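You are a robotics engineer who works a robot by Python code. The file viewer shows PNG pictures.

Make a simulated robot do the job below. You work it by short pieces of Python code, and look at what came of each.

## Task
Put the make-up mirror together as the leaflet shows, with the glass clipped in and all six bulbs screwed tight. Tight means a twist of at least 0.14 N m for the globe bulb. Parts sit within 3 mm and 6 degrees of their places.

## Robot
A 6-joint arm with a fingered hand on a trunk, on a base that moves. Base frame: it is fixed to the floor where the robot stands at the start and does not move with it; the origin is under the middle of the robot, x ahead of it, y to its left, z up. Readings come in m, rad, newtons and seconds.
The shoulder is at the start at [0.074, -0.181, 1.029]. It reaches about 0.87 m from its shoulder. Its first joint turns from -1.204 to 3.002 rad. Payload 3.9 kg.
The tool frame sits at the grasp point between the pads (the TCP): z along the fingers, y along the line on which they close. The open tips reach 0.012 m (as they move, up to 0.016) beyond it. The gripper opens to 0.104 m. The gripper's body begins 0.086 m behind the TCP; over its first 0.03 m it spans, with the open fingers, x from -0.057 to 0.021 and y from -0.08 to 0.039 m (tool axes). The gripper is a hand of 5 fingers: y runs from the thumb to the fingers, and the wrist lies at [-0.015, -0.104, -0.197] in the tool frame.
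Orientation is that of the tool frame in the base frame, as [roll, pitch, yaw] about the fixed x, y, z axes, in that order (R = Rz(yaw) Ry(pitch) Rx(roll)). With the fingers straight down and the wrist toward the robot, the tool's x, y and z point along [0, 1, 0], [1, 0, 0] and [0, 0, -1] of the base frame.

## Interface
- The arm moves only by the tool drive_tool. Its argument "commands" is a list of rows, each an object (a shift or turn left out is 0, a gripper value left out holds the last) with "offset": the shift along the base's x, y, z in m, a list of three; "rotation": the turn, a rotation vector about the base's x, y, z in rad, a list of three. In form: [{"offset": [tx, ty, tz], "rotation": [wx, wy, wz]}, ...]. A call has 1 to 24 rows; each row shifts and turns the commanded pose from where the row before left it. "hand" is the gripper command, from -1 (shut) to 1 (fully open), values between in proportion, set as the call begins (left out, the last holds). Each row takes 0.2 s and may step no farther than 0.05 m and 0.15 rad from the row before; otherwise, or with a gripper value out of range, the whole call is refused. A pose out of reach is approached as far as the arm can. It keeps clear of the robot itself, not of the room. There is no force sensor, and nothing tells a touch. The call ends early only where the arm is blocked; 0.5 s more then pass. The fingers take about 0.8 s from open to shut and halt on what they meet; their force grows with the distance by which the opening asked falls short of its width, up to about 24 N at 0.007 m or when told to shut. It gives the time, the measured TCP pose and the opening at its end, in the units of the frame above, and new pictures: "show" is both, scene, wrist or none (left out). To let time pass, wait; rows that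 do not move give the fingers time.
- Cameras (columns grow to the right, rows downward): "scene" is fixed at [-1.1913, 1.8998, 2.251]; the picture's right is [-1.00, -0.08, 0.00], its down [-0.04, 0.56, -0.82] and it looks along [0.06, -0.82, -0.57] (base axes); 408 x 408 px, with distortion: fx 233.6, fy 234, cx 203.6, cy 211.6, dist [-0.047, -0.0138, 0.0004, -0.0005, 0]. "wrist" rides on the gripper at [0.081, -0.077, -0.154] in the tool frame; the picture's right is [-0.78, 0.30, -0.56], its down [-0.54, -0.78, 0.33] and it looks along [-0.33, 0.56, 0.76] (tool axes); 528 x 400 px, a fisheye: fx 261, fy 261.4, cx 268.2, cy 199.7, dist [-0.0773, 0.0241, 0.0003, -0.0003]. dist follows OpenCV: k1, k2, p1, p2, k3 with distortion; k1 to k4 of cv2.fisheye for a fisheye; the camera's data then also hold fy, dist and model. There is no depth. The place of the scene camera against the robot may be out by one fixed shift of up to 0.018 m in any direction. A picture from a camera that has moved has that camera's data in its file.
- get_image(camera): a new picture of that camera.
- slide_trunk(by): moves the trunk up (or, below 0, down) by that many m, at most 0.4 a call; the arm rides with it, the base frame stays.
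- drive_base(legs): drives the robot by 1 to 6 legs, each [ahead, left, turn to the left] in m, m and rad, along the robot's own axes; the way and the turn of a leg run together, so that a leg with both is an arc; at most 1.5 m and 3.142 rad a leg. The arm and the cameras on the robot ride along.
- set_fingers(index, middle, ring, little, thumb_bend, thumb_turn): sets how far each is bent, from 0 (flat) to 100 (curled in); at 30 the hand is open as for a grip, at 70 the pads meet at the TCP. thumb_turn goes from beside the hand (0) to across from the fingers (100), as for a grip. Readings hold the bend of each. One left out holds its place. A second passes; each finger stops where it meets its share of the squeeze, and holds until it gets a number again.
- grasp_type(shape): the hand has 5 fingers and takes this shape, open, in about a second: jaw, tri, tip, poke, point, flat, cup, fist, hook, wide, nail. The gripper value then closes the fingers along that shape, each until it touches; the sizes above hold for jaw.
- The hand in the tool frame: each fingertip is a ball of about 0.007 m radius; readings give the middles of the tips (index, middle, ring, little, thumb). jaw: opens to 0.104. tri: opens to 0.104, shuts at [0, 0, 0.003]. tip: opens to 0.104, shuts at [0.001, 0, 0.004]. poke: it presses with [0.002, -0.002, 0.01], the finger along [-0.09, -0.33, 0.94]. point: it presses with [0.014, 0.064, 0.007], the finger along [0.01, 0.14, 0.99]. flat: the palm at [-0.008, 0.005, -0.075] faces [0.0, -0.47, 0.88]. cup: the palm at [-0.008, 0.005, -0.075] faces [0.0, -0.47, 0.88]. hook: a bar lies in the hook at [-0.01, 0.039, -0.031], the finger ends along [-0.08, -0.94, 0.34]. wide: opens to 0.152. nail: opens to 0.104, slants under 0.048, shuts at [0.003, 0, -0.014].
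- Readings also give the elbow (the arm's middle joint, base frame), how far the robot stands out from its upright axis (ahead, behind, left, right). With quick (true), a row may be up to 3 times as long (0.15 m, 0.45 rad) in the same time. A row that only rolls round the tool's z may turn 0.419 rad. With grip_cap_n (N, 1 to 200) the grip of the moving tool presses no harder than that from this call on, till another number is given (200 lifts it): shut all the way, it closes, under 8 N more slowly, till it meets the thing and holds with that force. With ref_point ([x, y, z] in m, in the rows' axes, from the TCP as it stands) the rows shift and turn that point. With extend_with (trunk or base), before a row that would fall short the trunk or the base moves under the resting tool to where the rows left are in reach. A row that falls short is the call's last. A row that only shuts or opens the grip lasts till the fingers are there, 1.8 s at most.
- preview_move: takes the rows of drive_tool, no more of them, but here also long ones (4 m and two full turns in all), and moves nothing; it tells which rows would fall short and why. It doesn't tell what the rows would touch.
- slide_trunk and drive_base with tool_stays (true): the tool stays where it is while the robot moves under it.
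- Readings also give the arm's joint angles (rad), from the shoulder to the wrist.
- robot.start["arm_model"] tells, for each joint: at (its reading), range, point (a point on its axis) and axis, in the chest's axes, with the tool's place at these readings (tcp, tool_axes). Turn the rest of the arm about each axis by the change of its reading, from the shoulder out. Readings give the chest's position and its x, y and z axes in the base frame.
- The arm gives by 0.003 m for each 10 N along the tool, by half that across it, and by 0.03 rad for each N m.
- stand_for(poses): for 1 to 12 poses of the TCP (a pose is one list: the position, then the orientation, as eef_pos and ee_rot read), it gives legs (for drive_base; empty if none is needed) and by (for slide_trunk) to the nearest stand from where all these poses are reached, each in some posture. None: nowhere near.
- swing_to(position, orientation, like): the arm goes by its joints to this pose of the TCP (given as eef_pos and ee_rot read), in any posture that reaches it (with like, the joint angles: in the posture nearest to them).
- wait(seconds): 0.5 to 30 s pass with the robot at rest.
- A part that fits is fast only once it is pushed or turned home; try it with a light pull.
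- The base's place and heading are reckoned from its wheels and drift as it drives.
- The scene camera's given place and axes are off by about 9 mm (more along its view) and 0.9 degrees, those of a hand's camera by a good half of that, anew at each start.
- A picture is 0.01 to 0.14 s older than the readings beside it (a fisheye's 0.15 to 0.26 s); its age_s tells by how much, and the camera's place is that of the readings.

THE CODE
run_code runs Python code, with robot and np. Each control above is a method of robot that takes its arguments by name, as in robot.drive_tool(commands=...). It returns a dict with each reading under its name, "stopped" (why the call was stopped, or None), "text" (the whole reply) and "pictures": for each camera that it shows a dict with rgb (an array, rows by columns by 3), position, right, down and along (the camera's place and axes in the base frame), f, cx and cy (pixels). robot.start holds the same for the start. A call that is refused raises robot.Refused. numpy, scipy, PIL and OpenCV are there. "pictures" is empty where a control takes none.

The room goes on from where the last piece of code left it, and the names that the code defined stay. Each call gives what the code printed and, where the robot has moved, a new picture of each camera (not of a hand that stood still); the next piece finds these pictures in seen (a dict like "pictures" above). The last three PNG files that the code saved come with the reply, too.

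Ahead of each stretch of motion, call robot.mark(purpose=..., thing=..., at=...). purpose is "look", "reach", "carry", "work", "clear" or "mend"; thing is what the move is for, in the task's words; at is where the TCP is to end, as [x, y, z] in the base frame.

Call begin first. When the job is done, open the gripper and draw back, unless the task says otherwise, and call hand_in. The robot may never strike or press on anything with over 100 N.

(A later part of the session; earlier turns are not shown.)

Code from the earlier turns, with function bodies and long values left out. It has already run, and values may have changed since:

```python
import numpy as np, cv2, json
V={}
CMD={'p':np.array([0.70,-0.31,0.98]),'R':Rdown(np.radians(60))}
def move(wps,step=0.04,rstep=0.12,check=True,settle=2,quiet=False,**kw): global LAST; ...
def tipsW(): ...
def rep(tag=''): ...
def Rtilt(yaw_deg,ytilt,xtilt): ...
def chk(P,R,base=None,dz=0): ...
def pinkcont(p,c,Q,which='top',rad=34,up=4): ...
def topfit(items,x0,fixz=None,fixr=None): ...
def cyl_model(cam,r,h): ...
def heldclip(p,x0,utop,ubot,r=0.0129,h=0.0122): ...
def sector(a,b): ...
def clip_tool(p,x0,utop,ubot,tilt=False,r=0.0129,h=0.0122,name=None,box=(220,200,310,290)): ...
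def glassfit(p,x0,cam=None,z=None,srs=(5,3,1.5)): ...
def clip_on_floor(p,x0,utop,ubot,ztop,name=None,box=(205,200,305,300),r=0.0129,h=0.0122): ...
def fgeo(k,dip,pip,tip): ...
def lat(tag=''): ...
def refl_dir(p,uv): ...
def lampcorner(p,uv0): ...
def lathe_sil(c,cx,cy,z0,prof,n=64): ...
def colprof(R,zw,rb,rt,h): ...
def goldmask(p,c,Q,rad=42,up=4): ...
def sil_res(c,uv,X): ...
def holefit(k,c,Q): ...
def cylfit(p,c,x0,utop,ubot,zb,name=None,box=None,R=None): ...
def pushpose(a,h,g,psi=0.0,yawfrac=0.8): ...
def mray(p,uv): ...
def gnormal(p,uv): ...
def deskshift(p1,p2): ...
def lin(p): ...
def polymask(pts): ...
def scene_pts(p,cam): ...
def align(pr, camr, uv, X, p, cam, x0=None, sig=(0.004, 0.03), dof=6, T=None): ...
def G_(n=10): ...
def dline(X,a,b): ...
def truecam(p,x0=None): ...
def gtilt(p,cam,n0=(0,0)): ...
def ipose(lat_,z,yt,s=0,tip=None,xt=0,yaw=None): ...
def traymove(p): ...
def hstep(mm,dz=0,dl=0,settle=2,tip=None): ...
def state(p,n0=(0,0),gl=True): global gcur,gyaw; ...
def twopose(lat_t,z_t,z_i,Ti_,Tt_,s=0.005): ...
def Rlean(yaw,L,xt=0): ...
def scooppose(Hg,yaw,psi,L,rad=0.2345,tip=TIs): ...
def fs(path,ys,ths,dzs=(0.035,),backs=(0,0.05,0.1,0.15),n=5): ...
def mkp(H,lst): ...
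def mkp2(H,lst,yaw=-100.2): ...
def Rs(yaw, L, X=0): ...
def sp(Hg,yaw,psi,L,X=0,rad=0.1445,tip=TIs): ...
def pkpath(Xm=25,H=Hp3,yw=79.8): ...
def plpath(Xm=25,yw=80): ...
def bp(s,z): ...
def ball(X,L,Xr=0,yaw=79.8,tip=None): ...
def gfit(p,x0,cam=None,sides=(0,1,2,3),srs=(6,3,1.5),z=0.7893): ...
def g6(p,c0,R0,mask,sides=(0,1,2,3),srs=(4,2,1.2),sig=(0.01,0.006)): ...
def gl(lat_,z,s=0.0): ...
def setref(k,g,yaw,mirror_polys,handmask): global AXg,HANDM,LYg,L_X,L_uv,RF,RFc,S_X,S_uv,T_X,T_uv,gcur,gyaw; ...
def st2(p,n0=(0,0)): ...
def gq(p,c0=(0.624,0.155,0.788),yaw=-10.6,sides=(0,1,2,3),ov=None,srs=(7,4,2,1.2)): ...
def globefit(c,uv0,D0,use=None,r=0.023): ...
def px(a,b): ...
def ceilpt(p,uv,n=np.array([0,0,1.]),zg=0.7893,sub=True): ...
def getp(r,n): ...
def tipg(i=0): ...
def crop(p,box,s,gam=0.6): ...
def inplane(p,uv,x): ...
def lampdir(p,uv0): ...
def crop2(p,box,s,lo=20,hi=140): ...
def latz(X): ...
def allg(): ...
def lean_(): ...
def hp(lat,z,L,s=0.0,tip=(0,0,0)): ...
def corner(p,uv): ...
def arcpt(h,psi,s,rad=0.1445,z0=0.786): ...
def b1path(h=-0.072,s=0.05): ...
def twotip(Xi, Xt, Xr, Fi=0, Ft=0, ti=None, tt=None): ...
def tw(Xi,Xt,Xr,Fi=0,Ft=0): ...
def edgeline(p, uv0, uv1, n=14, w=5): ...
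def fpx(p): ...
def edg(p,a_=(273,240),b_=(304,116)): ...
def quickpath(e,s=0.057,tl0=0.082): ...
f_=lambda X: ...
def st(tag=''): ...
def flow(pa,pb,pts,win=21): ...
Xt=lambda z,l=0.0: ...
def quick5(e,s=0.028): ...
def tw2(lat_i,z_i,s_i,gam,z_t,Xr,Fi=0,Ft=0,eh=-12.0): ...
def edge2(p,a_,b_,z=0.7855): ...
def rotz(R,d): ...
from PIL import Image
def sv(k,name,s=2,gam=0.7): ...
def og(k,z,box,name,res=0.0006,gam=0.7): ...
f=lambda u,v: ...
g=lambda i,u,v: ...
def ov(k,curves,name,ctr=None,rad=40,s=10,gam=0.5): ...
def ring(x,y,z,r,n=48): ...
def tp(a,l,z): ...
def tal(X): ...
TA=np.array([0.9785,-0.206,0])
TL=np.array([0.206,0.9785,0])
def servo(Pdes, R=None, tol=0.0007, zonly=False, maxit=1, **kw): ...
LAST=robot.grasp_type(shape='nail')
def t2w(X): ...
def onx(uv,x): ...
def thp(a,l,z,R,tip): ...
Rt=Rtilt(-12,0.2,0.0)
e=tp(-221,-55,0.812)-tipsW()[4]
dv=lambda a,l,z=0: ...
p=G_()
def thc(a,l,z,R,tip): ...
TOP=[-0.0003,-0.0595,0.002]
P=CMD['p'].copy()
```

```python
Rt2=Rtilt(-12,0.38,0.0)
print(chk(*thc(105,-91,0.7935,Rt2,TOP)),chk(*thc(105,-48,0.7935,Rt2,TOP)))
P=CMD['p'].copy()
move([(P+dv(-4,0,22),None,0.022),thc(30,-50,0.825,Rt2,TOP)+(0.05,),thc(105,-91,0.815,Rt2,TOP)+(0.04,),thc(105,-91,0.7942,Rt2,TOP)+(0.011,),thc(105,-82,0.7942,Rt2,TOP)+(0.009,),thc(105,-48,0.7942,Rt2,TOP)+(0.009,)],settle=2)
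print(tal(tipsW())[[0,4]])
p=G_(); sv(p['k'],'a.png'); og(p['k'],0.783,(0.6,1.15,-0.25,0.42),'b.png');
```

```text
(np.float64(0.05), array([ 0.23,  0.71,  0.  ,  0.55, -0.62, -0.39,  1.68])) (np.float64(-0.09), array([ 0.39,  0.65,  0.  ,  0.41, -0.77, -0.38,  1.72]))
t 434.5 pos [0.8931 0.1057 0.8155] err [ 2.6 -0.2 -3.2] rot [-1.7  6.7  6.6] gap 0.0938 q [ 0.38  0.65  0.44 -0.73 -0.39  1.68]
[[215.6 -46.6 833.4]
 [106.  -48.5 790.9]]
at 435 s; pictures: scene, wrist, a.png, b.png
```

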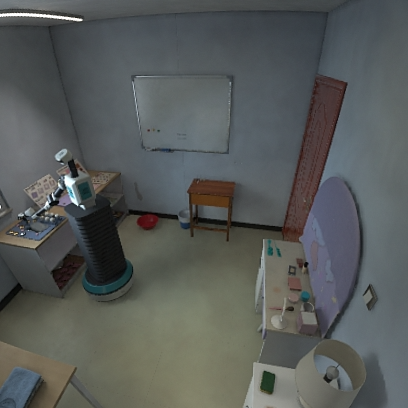

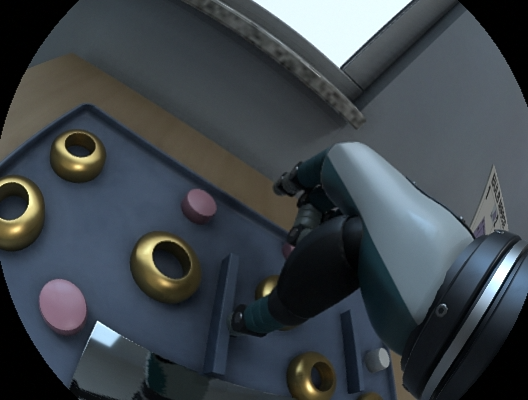

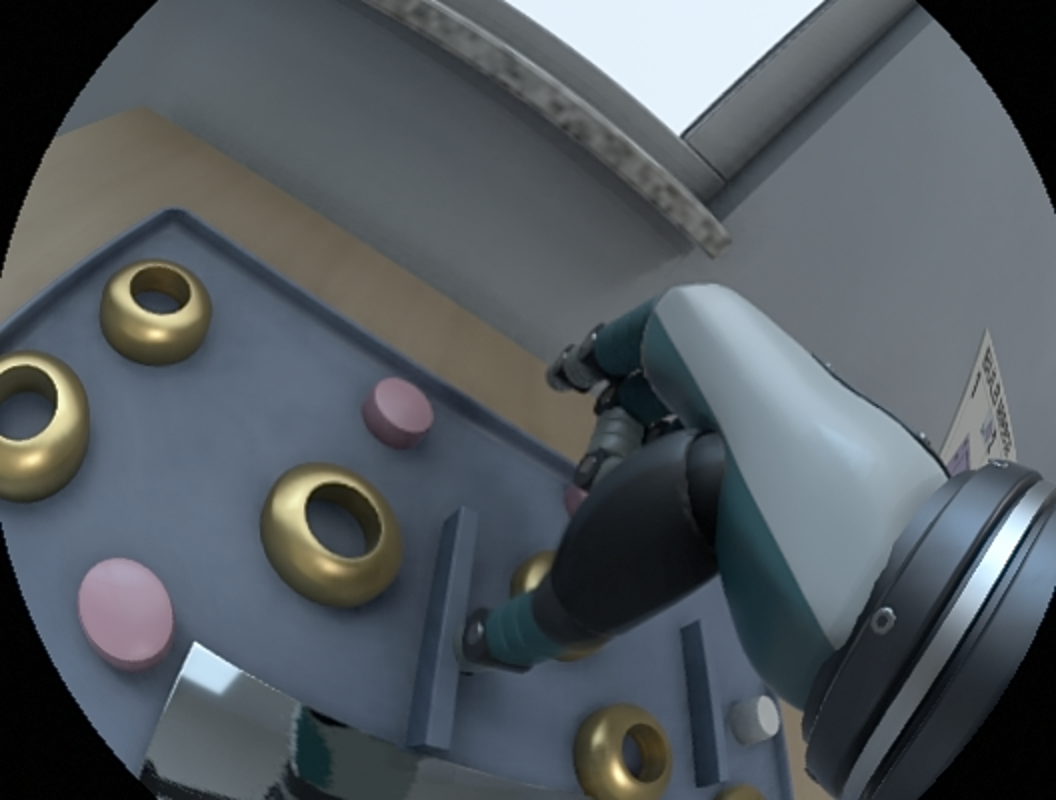

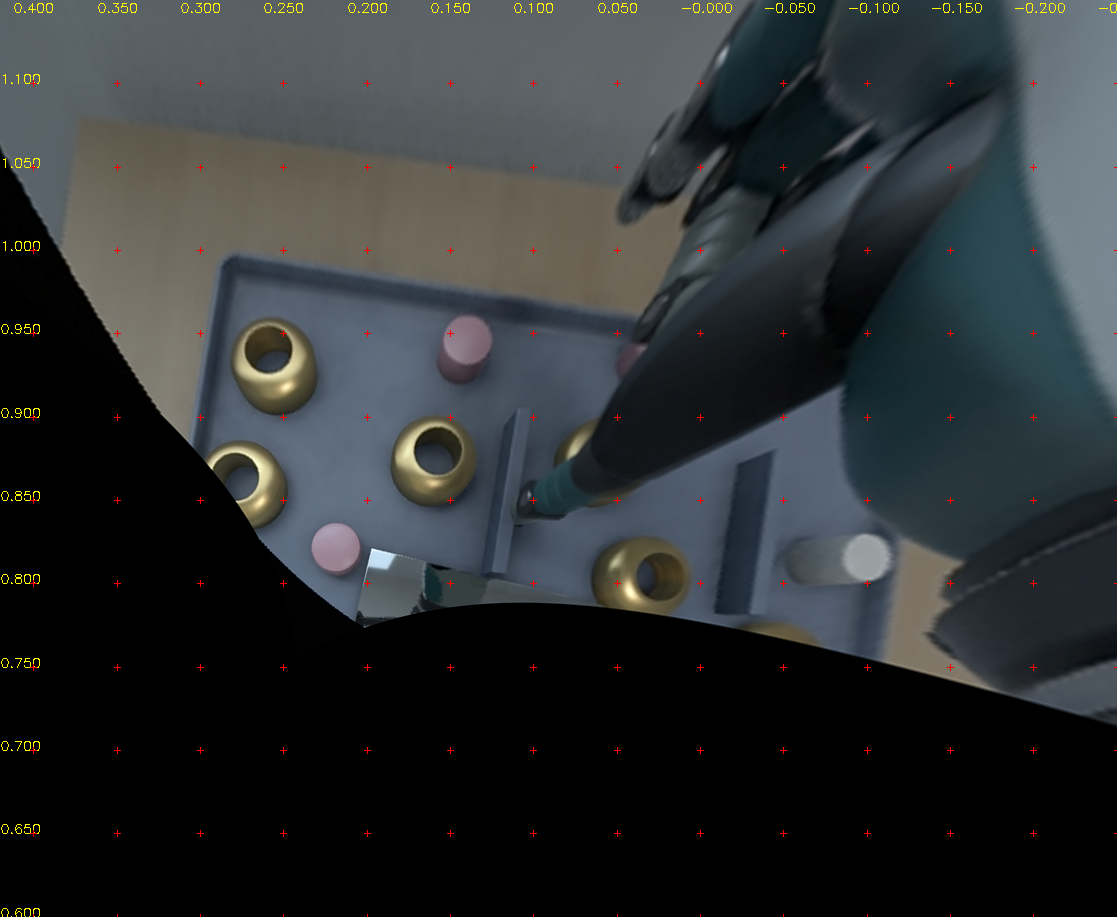

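```python
TN=np.array([0,-0.0271,-0.0154])
def tipat(X,R,tip): return (np.array(X,float)-R@np.array(tip),R)
Rn=Rtilt(-13,0.19,0.0)
ga=np.array([np.cos(np.radians(-13.5)),np.sin(np.radians(-13.5)),0]); gl_=np.array([-ga[1],ga[0],0])
E=np.array([0.581,0.183,0])+gl_*0.003
robot.mark(purpose='reach',thing='glass (near edge)',at=list(map(float,tipat(E-ga*0.016+[0,0,0.792],Rn,TN)[0])))
P=CMD['p'].copy()
move([(P+dv(-2,-3,25),None,0.025),(np.array([0.80,0.15,0.835]),Rtilt(-12,0.3,0),0.05)],settle=0,quiet=True)
move([tipat(E+ga*0.02+[0,0,0.83],Rn,TN)+(0.045,),tipat(E-ga*0.016+[0,0,0.803],Rn,TN)+(0.025,)],hand=-0.25,settle=3)
print(LAST['fingertips'],np.round(tipsW()[[0,4]],4))
p=G_(); sv(p['k'],'a.png'); og(p['k'],0.787,(0.48,0.9,-0.0,0.38),'b.png',res=0.0004); crop(p,(150,160,380,380),5).save('c.png')
```

```text
t 438.5 pos [0.5931 0.1809 0.791 ] err [-1.8 -2.1 -2. ] rot [1.5 2.3 5.1] gap 0.0388 q [-0.34  0.33  1.71 -0.54 -1.17  1.49]
[[0.0014, 0.0257, -0.0139], [-0.0093, -0.0036, -0.0469], [-0.0252, -0.007, -0.0554], [-0.0359, -0.0075, -0.0621], [0.0005, -0.027, -0.0148]] [[0.6155 0.1773 0.8095]
 [0.5646 0.1878 0.8005]]
at 439 s; pictures: scene, wrist, a.png, b.png, c.png
```

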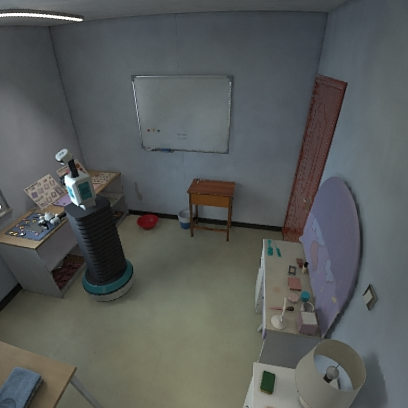

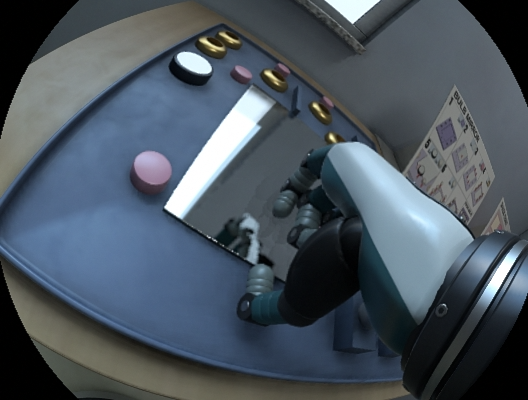

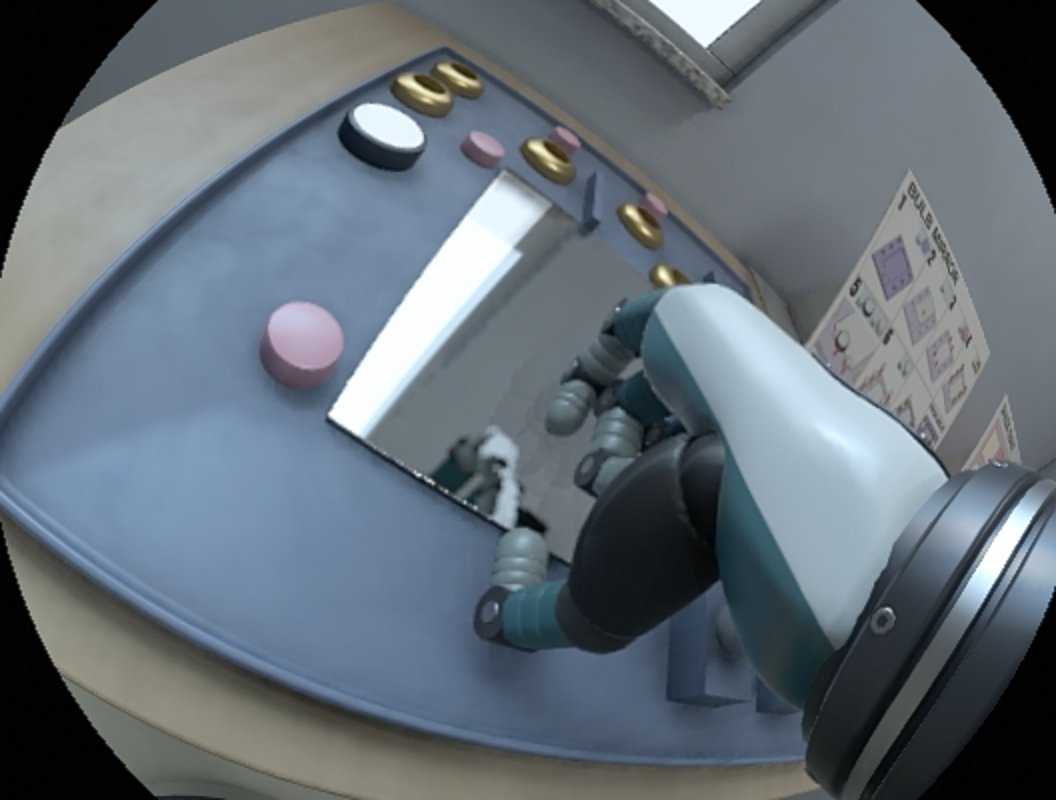

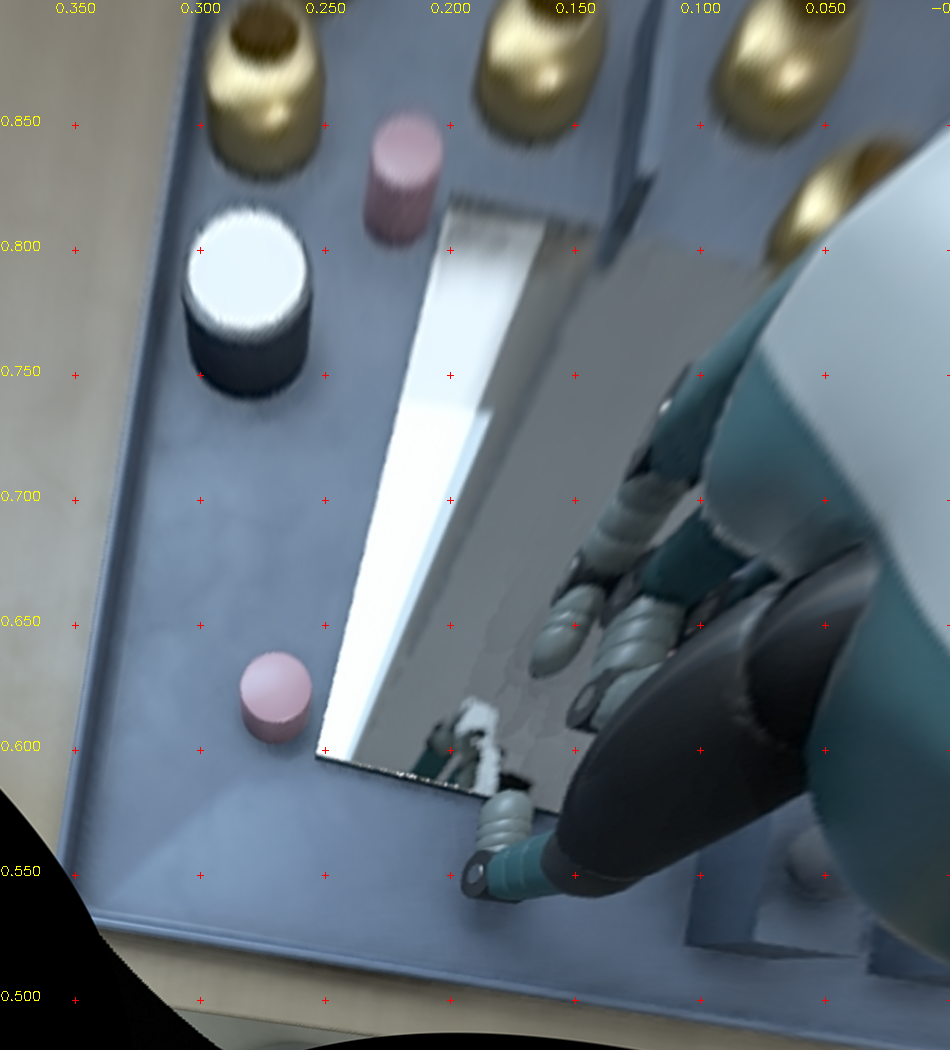

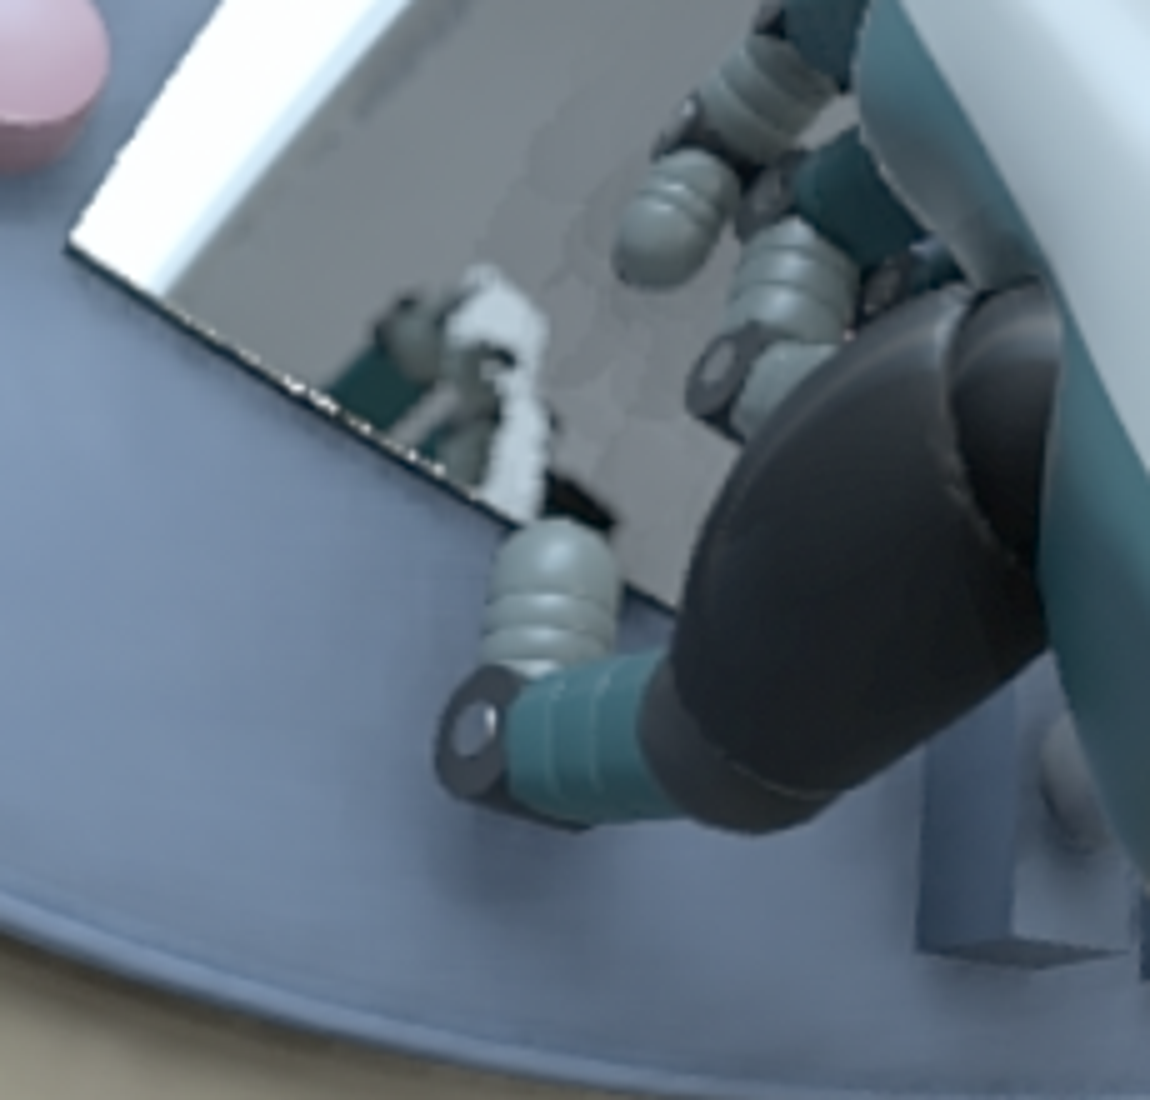

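```python
robot.mark(purpose='work',thing='glass (push it and the tray to the wall as a backstop)',at=list(map(float,tipat(E+ga*0.11+[0,0,0.79],Rn,TN)[0])))
hd=np.array([np.cos(np.radians(-13)),np.sin(np.radians(-13)),0])
move([tipat(E-ga*0.014+[0,0,0.7903],Rn,TN)+(0.007,),tipat(E-ga*0.004+[0,0,0.7895],Rn,TN)+(0.005,)],settle=2)
print(np.round(tipsW()[[0,4]],4))
p0=G_(); crop(p0,(150,160,380,380),5).save('c.png')
move([tipat(E+hd*0.004+[0,0,0.7893],Rn,TN)+(0.005,),tipat(E+hd*0.088+[0,0,0.7893],Rn,TN)+(0.012,)],settle=2)
print(LAST['fingertips'][4],np.round(tipsW()[[0,4]],4))
p=G_(); crop(p,(150,160,380,380),5).save('a.png'); og(p['k'],0.783,(0.55,1.15,-0.25,0.42),'b.png');
```

```text
t 440.1 pos [0.6051 0.1806 0.7818] err [-1.5  0.4  2.3] rot [6.6 6.3 6.1] gap 0.0399 q [-0.31  0.35  1.65 -0.52 -1.13  1.5 ]
[[0.6276 0.1769 0.8002]
 [0.5756 0.188  0.7917]]
t 442.7 pos [0.697  0.1607 0.7815] err [0.8 1.2 2.2] rot [6.8 7.2 6.1] gap 0.0399 q [-0.18  0.52  1.42 -0.35 -1.01  1.48]
[0.0008, -0.0281, -0.0153] [[0.7195 0.157  0.7998]
 [0.6675 0.1681 0.7914]]
at 443 s; pictures: scene, wrist, c.png, a.png, b.png
```

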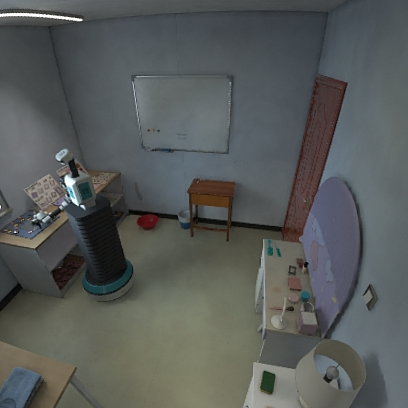

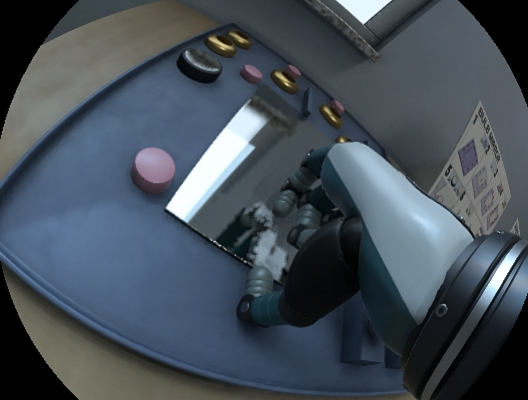

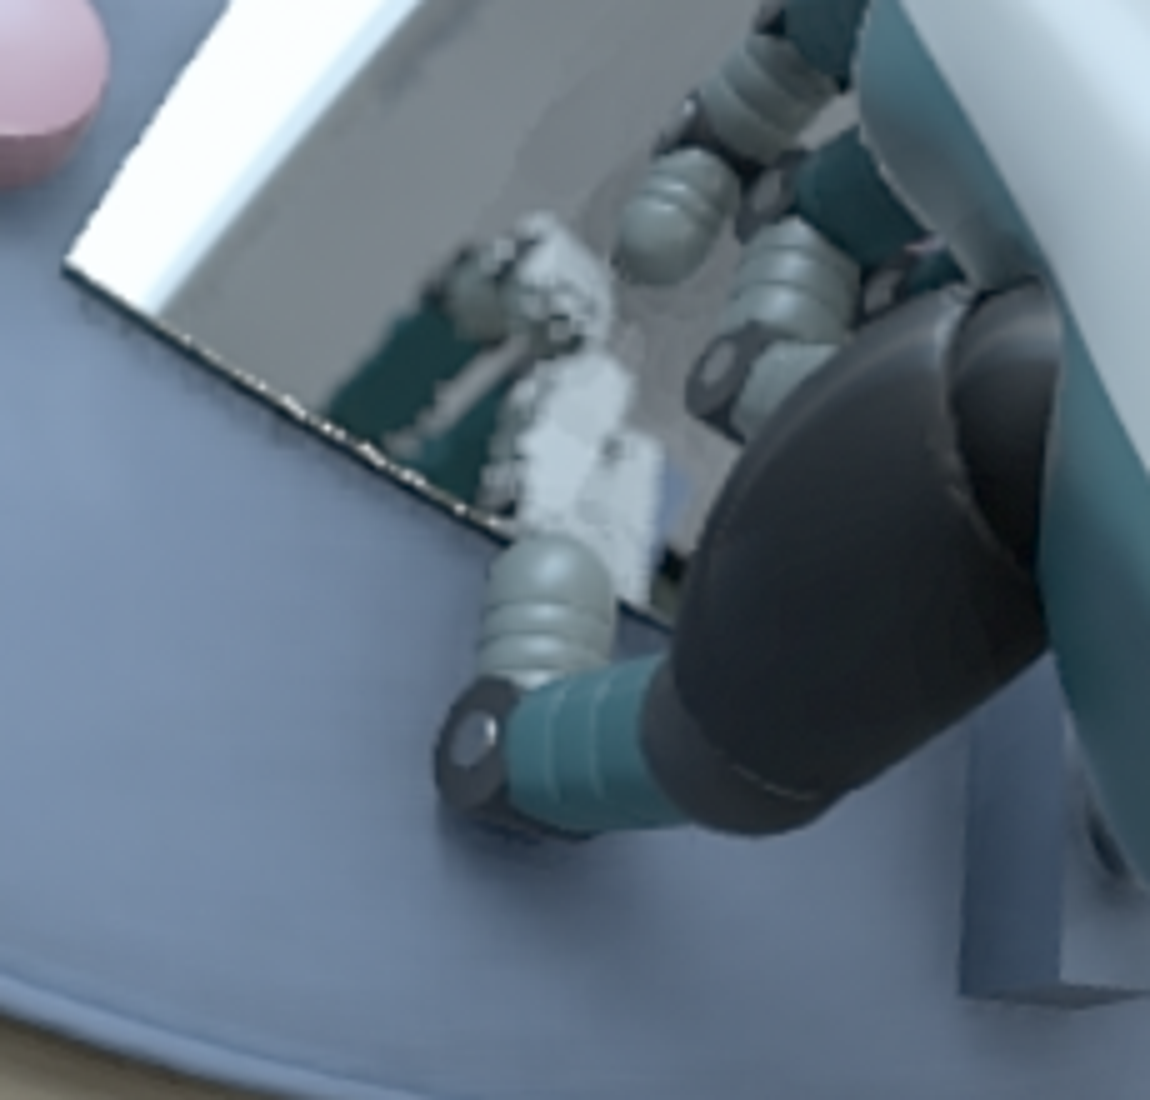

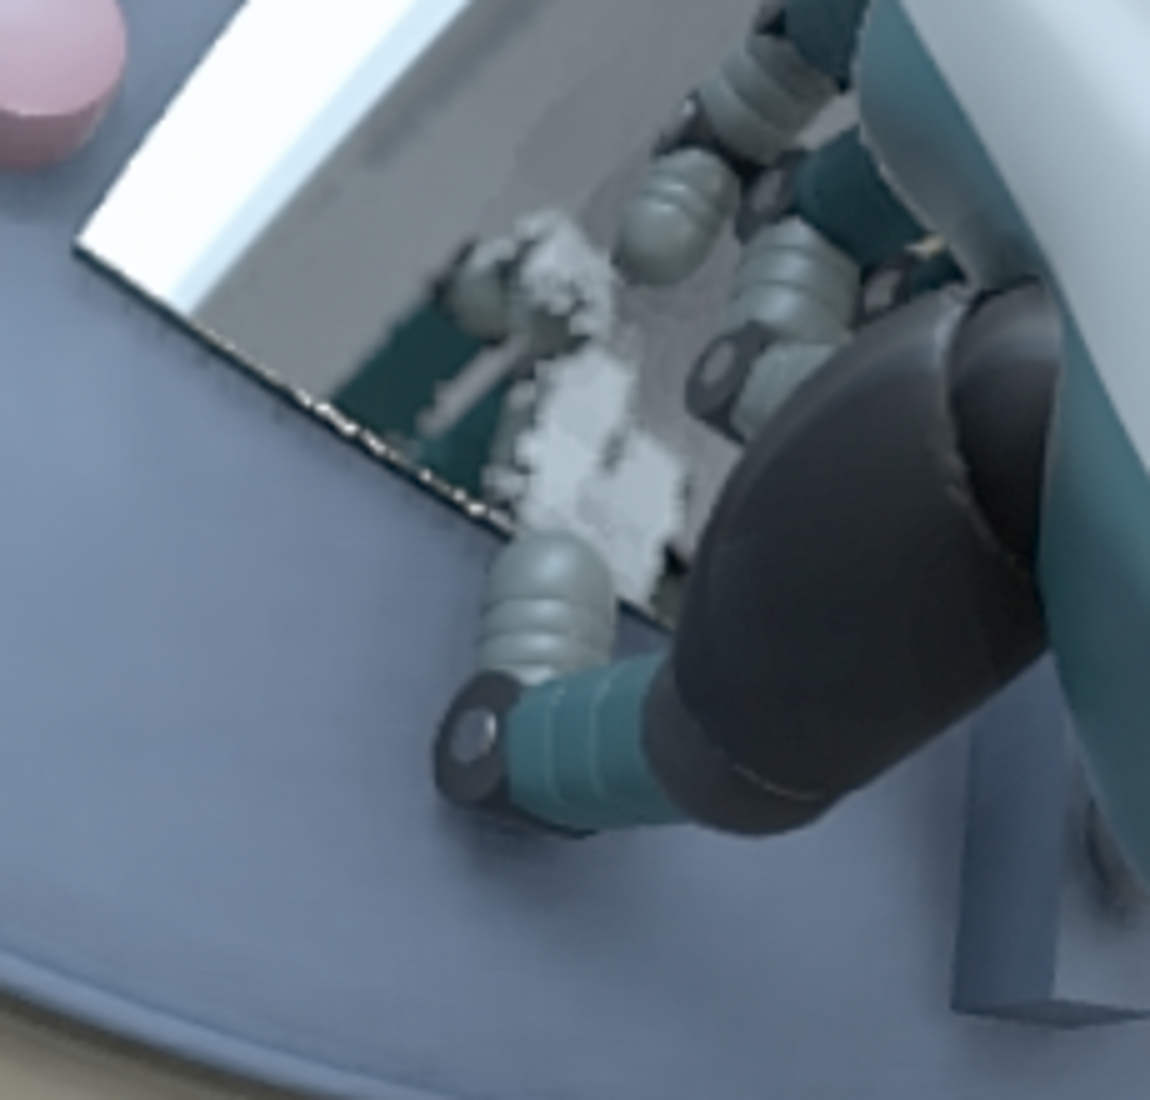

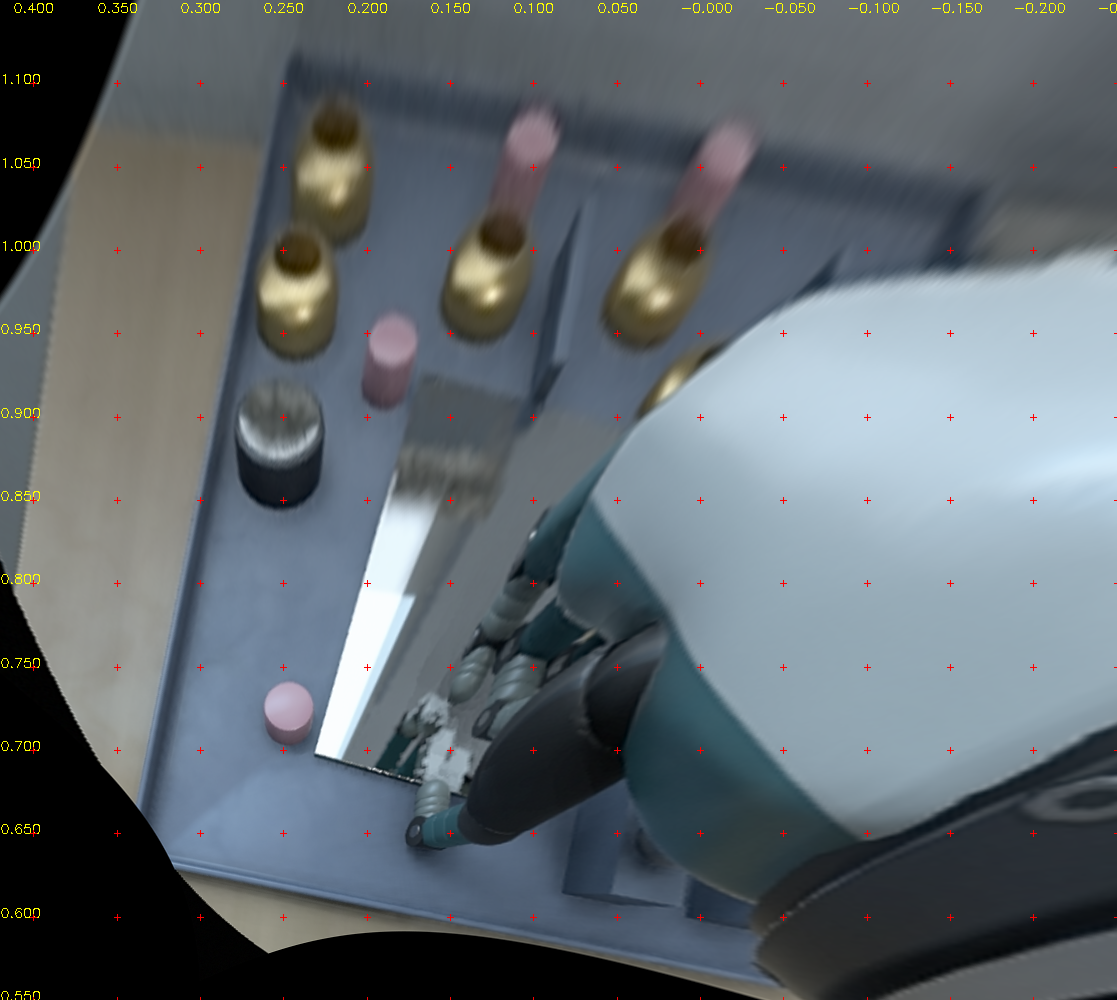

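```python
hl=np.array([-hd[1],hd[0],0])
P=CMD['p'].copy()
move([(P+hd*0.011+[0,0,0.0005],None,0.006),(P+hd*0.025-hl*0.016+[0,0,0.0005],None,0.005)],settle=2)
print(LAST['fingertips'][4],np.round(tipsW()[[0,4]],4))
p=G_(); crop(p,(150,160,380,380),5).save('a.png'); og(p['k'],0.783,(0.55,1.15,-0.25,0.42),'b.png');
```

```text
t 445.0 pos [0.7179 0.1401 0.7816] err [0.9 1.8 1.8] rot [10.2  4.4  7.1] gap 0.0381 q [-0.18  0.58  1.38 -0.3  -0.96  1.5 ]
[0.0026, -0.0272, -0.0146] [[0.7403 0.1364 0.8   ]
 [0.6897 0.149  0.791 ]]
at 445 s; pictures: scene, wrist, a.png, b.png
```

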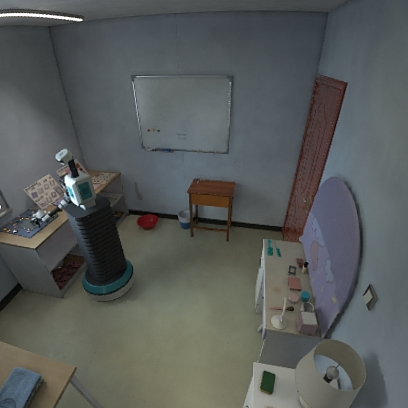

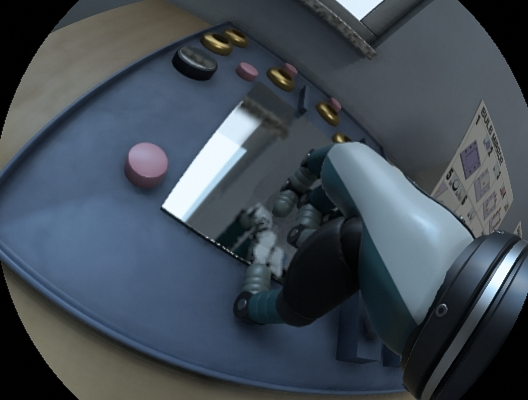

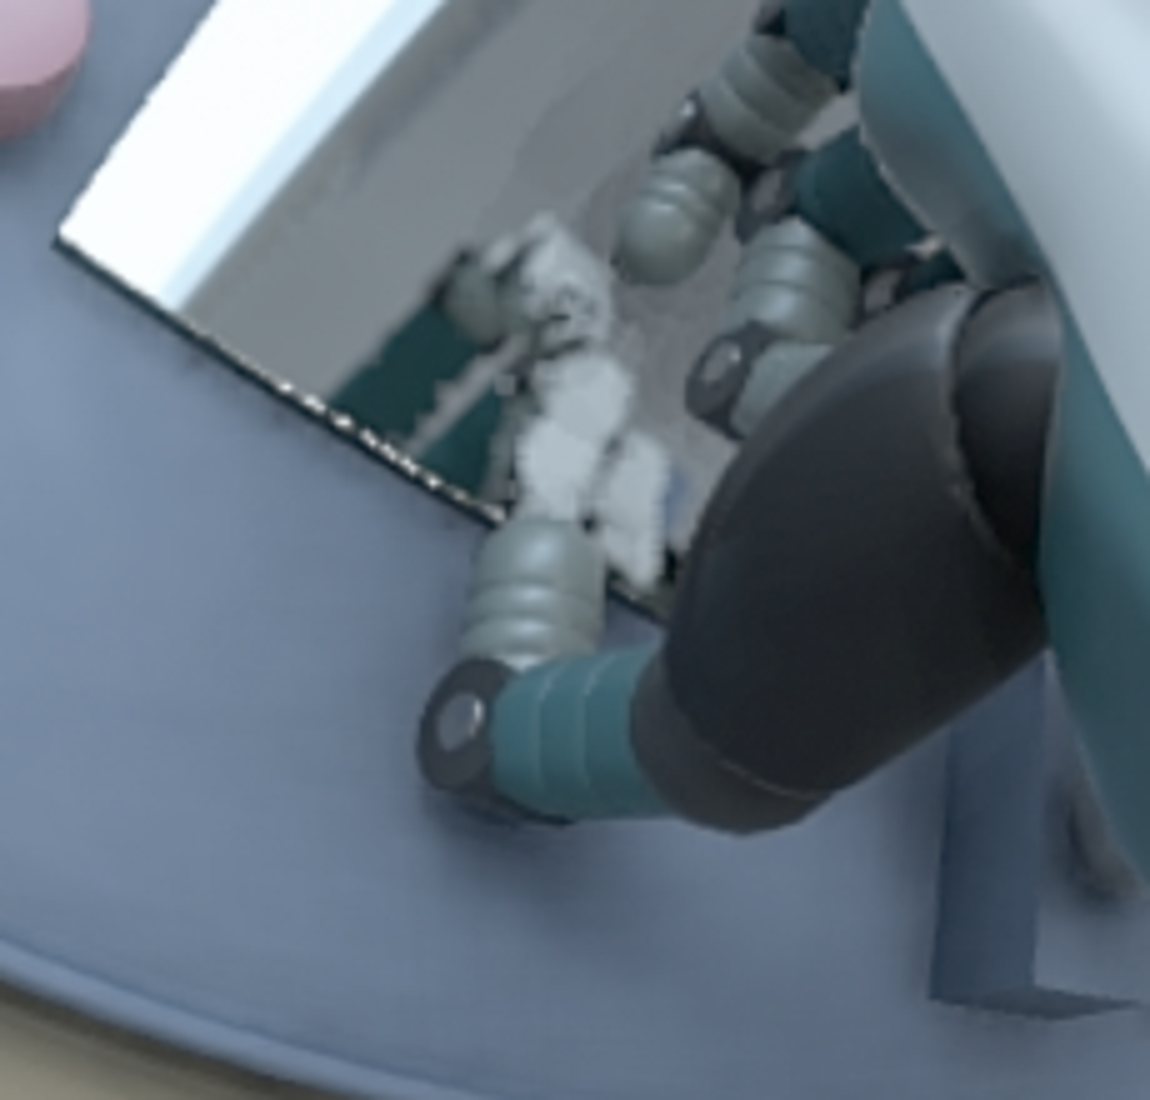

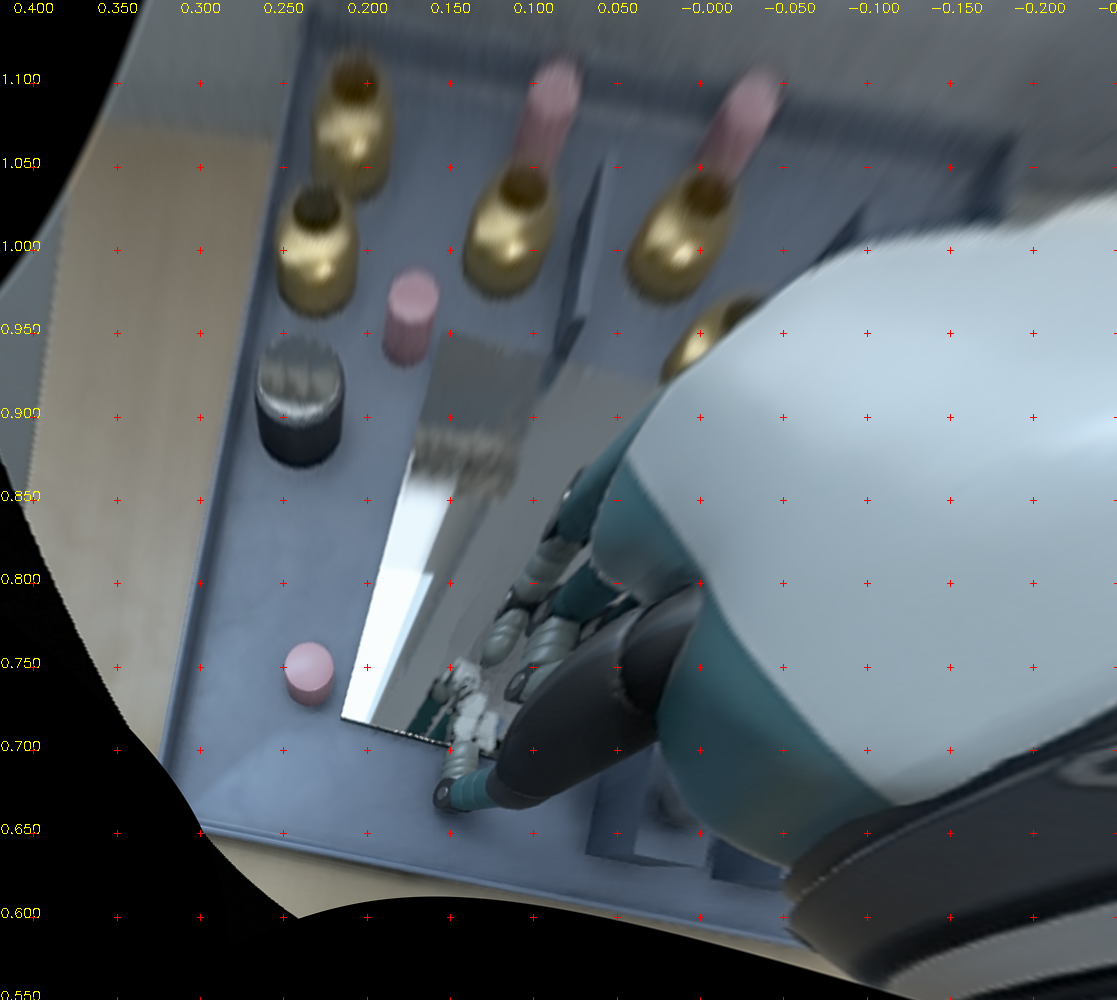

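```python
pA=V[max(V)]
P=CMD['p'].copy()
move([(P+hd*0.010,None,0.004)],settle=2)
print(LAST['fingertips'][4],np.round(tipsW()[[0,4]],4))
p=G_(); 
im=Image.new('RGB',(1400,1000)); im.paste(crop(pA,(170,0,400,165),3),(0,0)); im.paste(crop(p,(170,0,400,165),3),(700,0))
im.paste(crop(pA,(195,5,265,55),10),(0,500)); im.paste(crop(p,(195,5,265,55),10),(700,500)); im.save('a.png')
og(p['k'],0.783,(0.55,1.15,-0.25,0.42),'b.png');
```

```text
t 446.5 pos [0.7242 0.1372 0.7821] err [-2.5  1.2  2.3] rot [5.9 3.3 5.1] gap 0.04 q [-0.16  0.58  1.35 -0.28 -0.94  1.49]
[0.0004, -0.0287, -0.0152] [[0.7466 0.1335 0.8005]
 [0.694  0.1444 0.7917]]
at 447 s; pictures: scene, wrist, a.png, b.png
```

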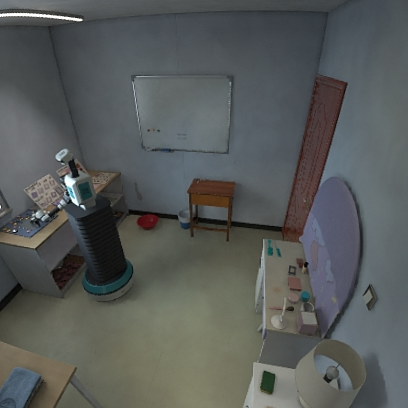

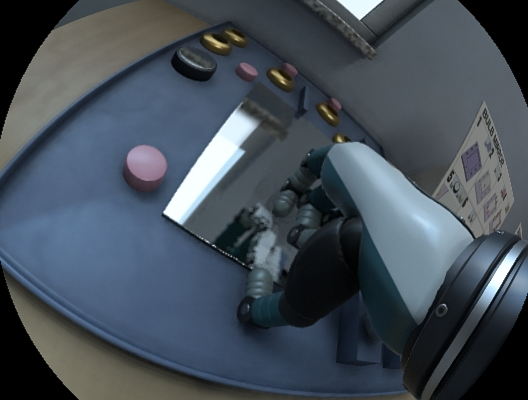

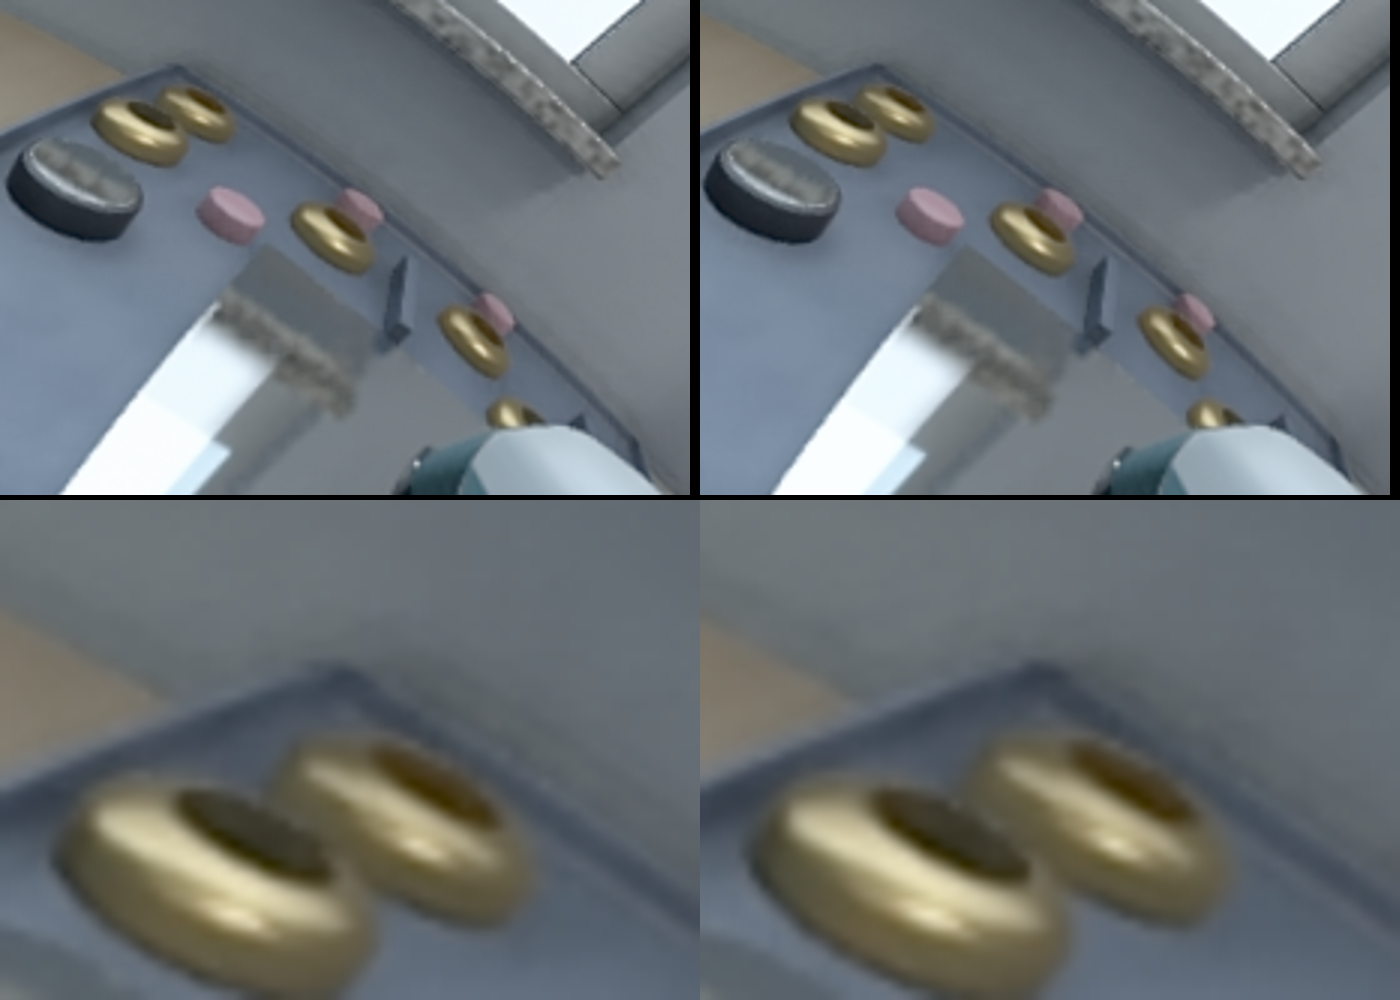

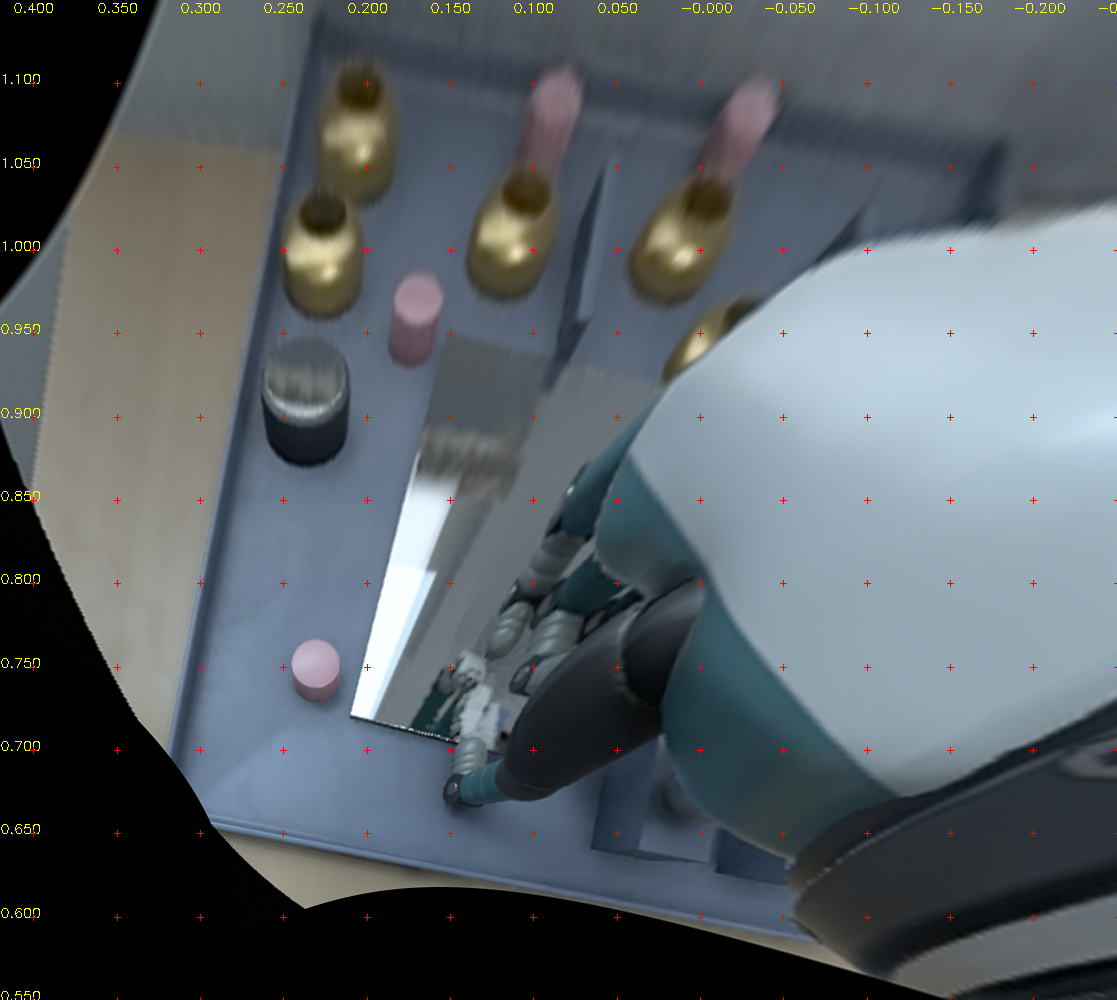

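```python
pA=V[max(V)]
P=CMD['p'].copy()
move([(P+hd*0.012-hl*0.014,None,0.004)],settle=2)
print(LAST['fingertips'][4],np.round(tipsW()[[0,4]],4))
p=G_(); crop(p,(150,160,380,380),5).save('a.png')
og(p['k'],0.783,(0.55,1.15,-0.25,0.42),'b.png');
```

```text
t 448.1 pos [0.7292 0.1219 0.7823] err [-6.1  2.2  2.5] rot [ 8.6 11.  13.1] gap 0.0403 q [-0.18  0.62  1.33 -0.24 -0.9   1.5 ]
[0.0033, -0.0298, -0.0148] [[0.7518 0.1183 0.8006]
 [0.6987 0.1319 0.7916]]
at 448 s; pictures: scene, wrist, a.png, b.png
```

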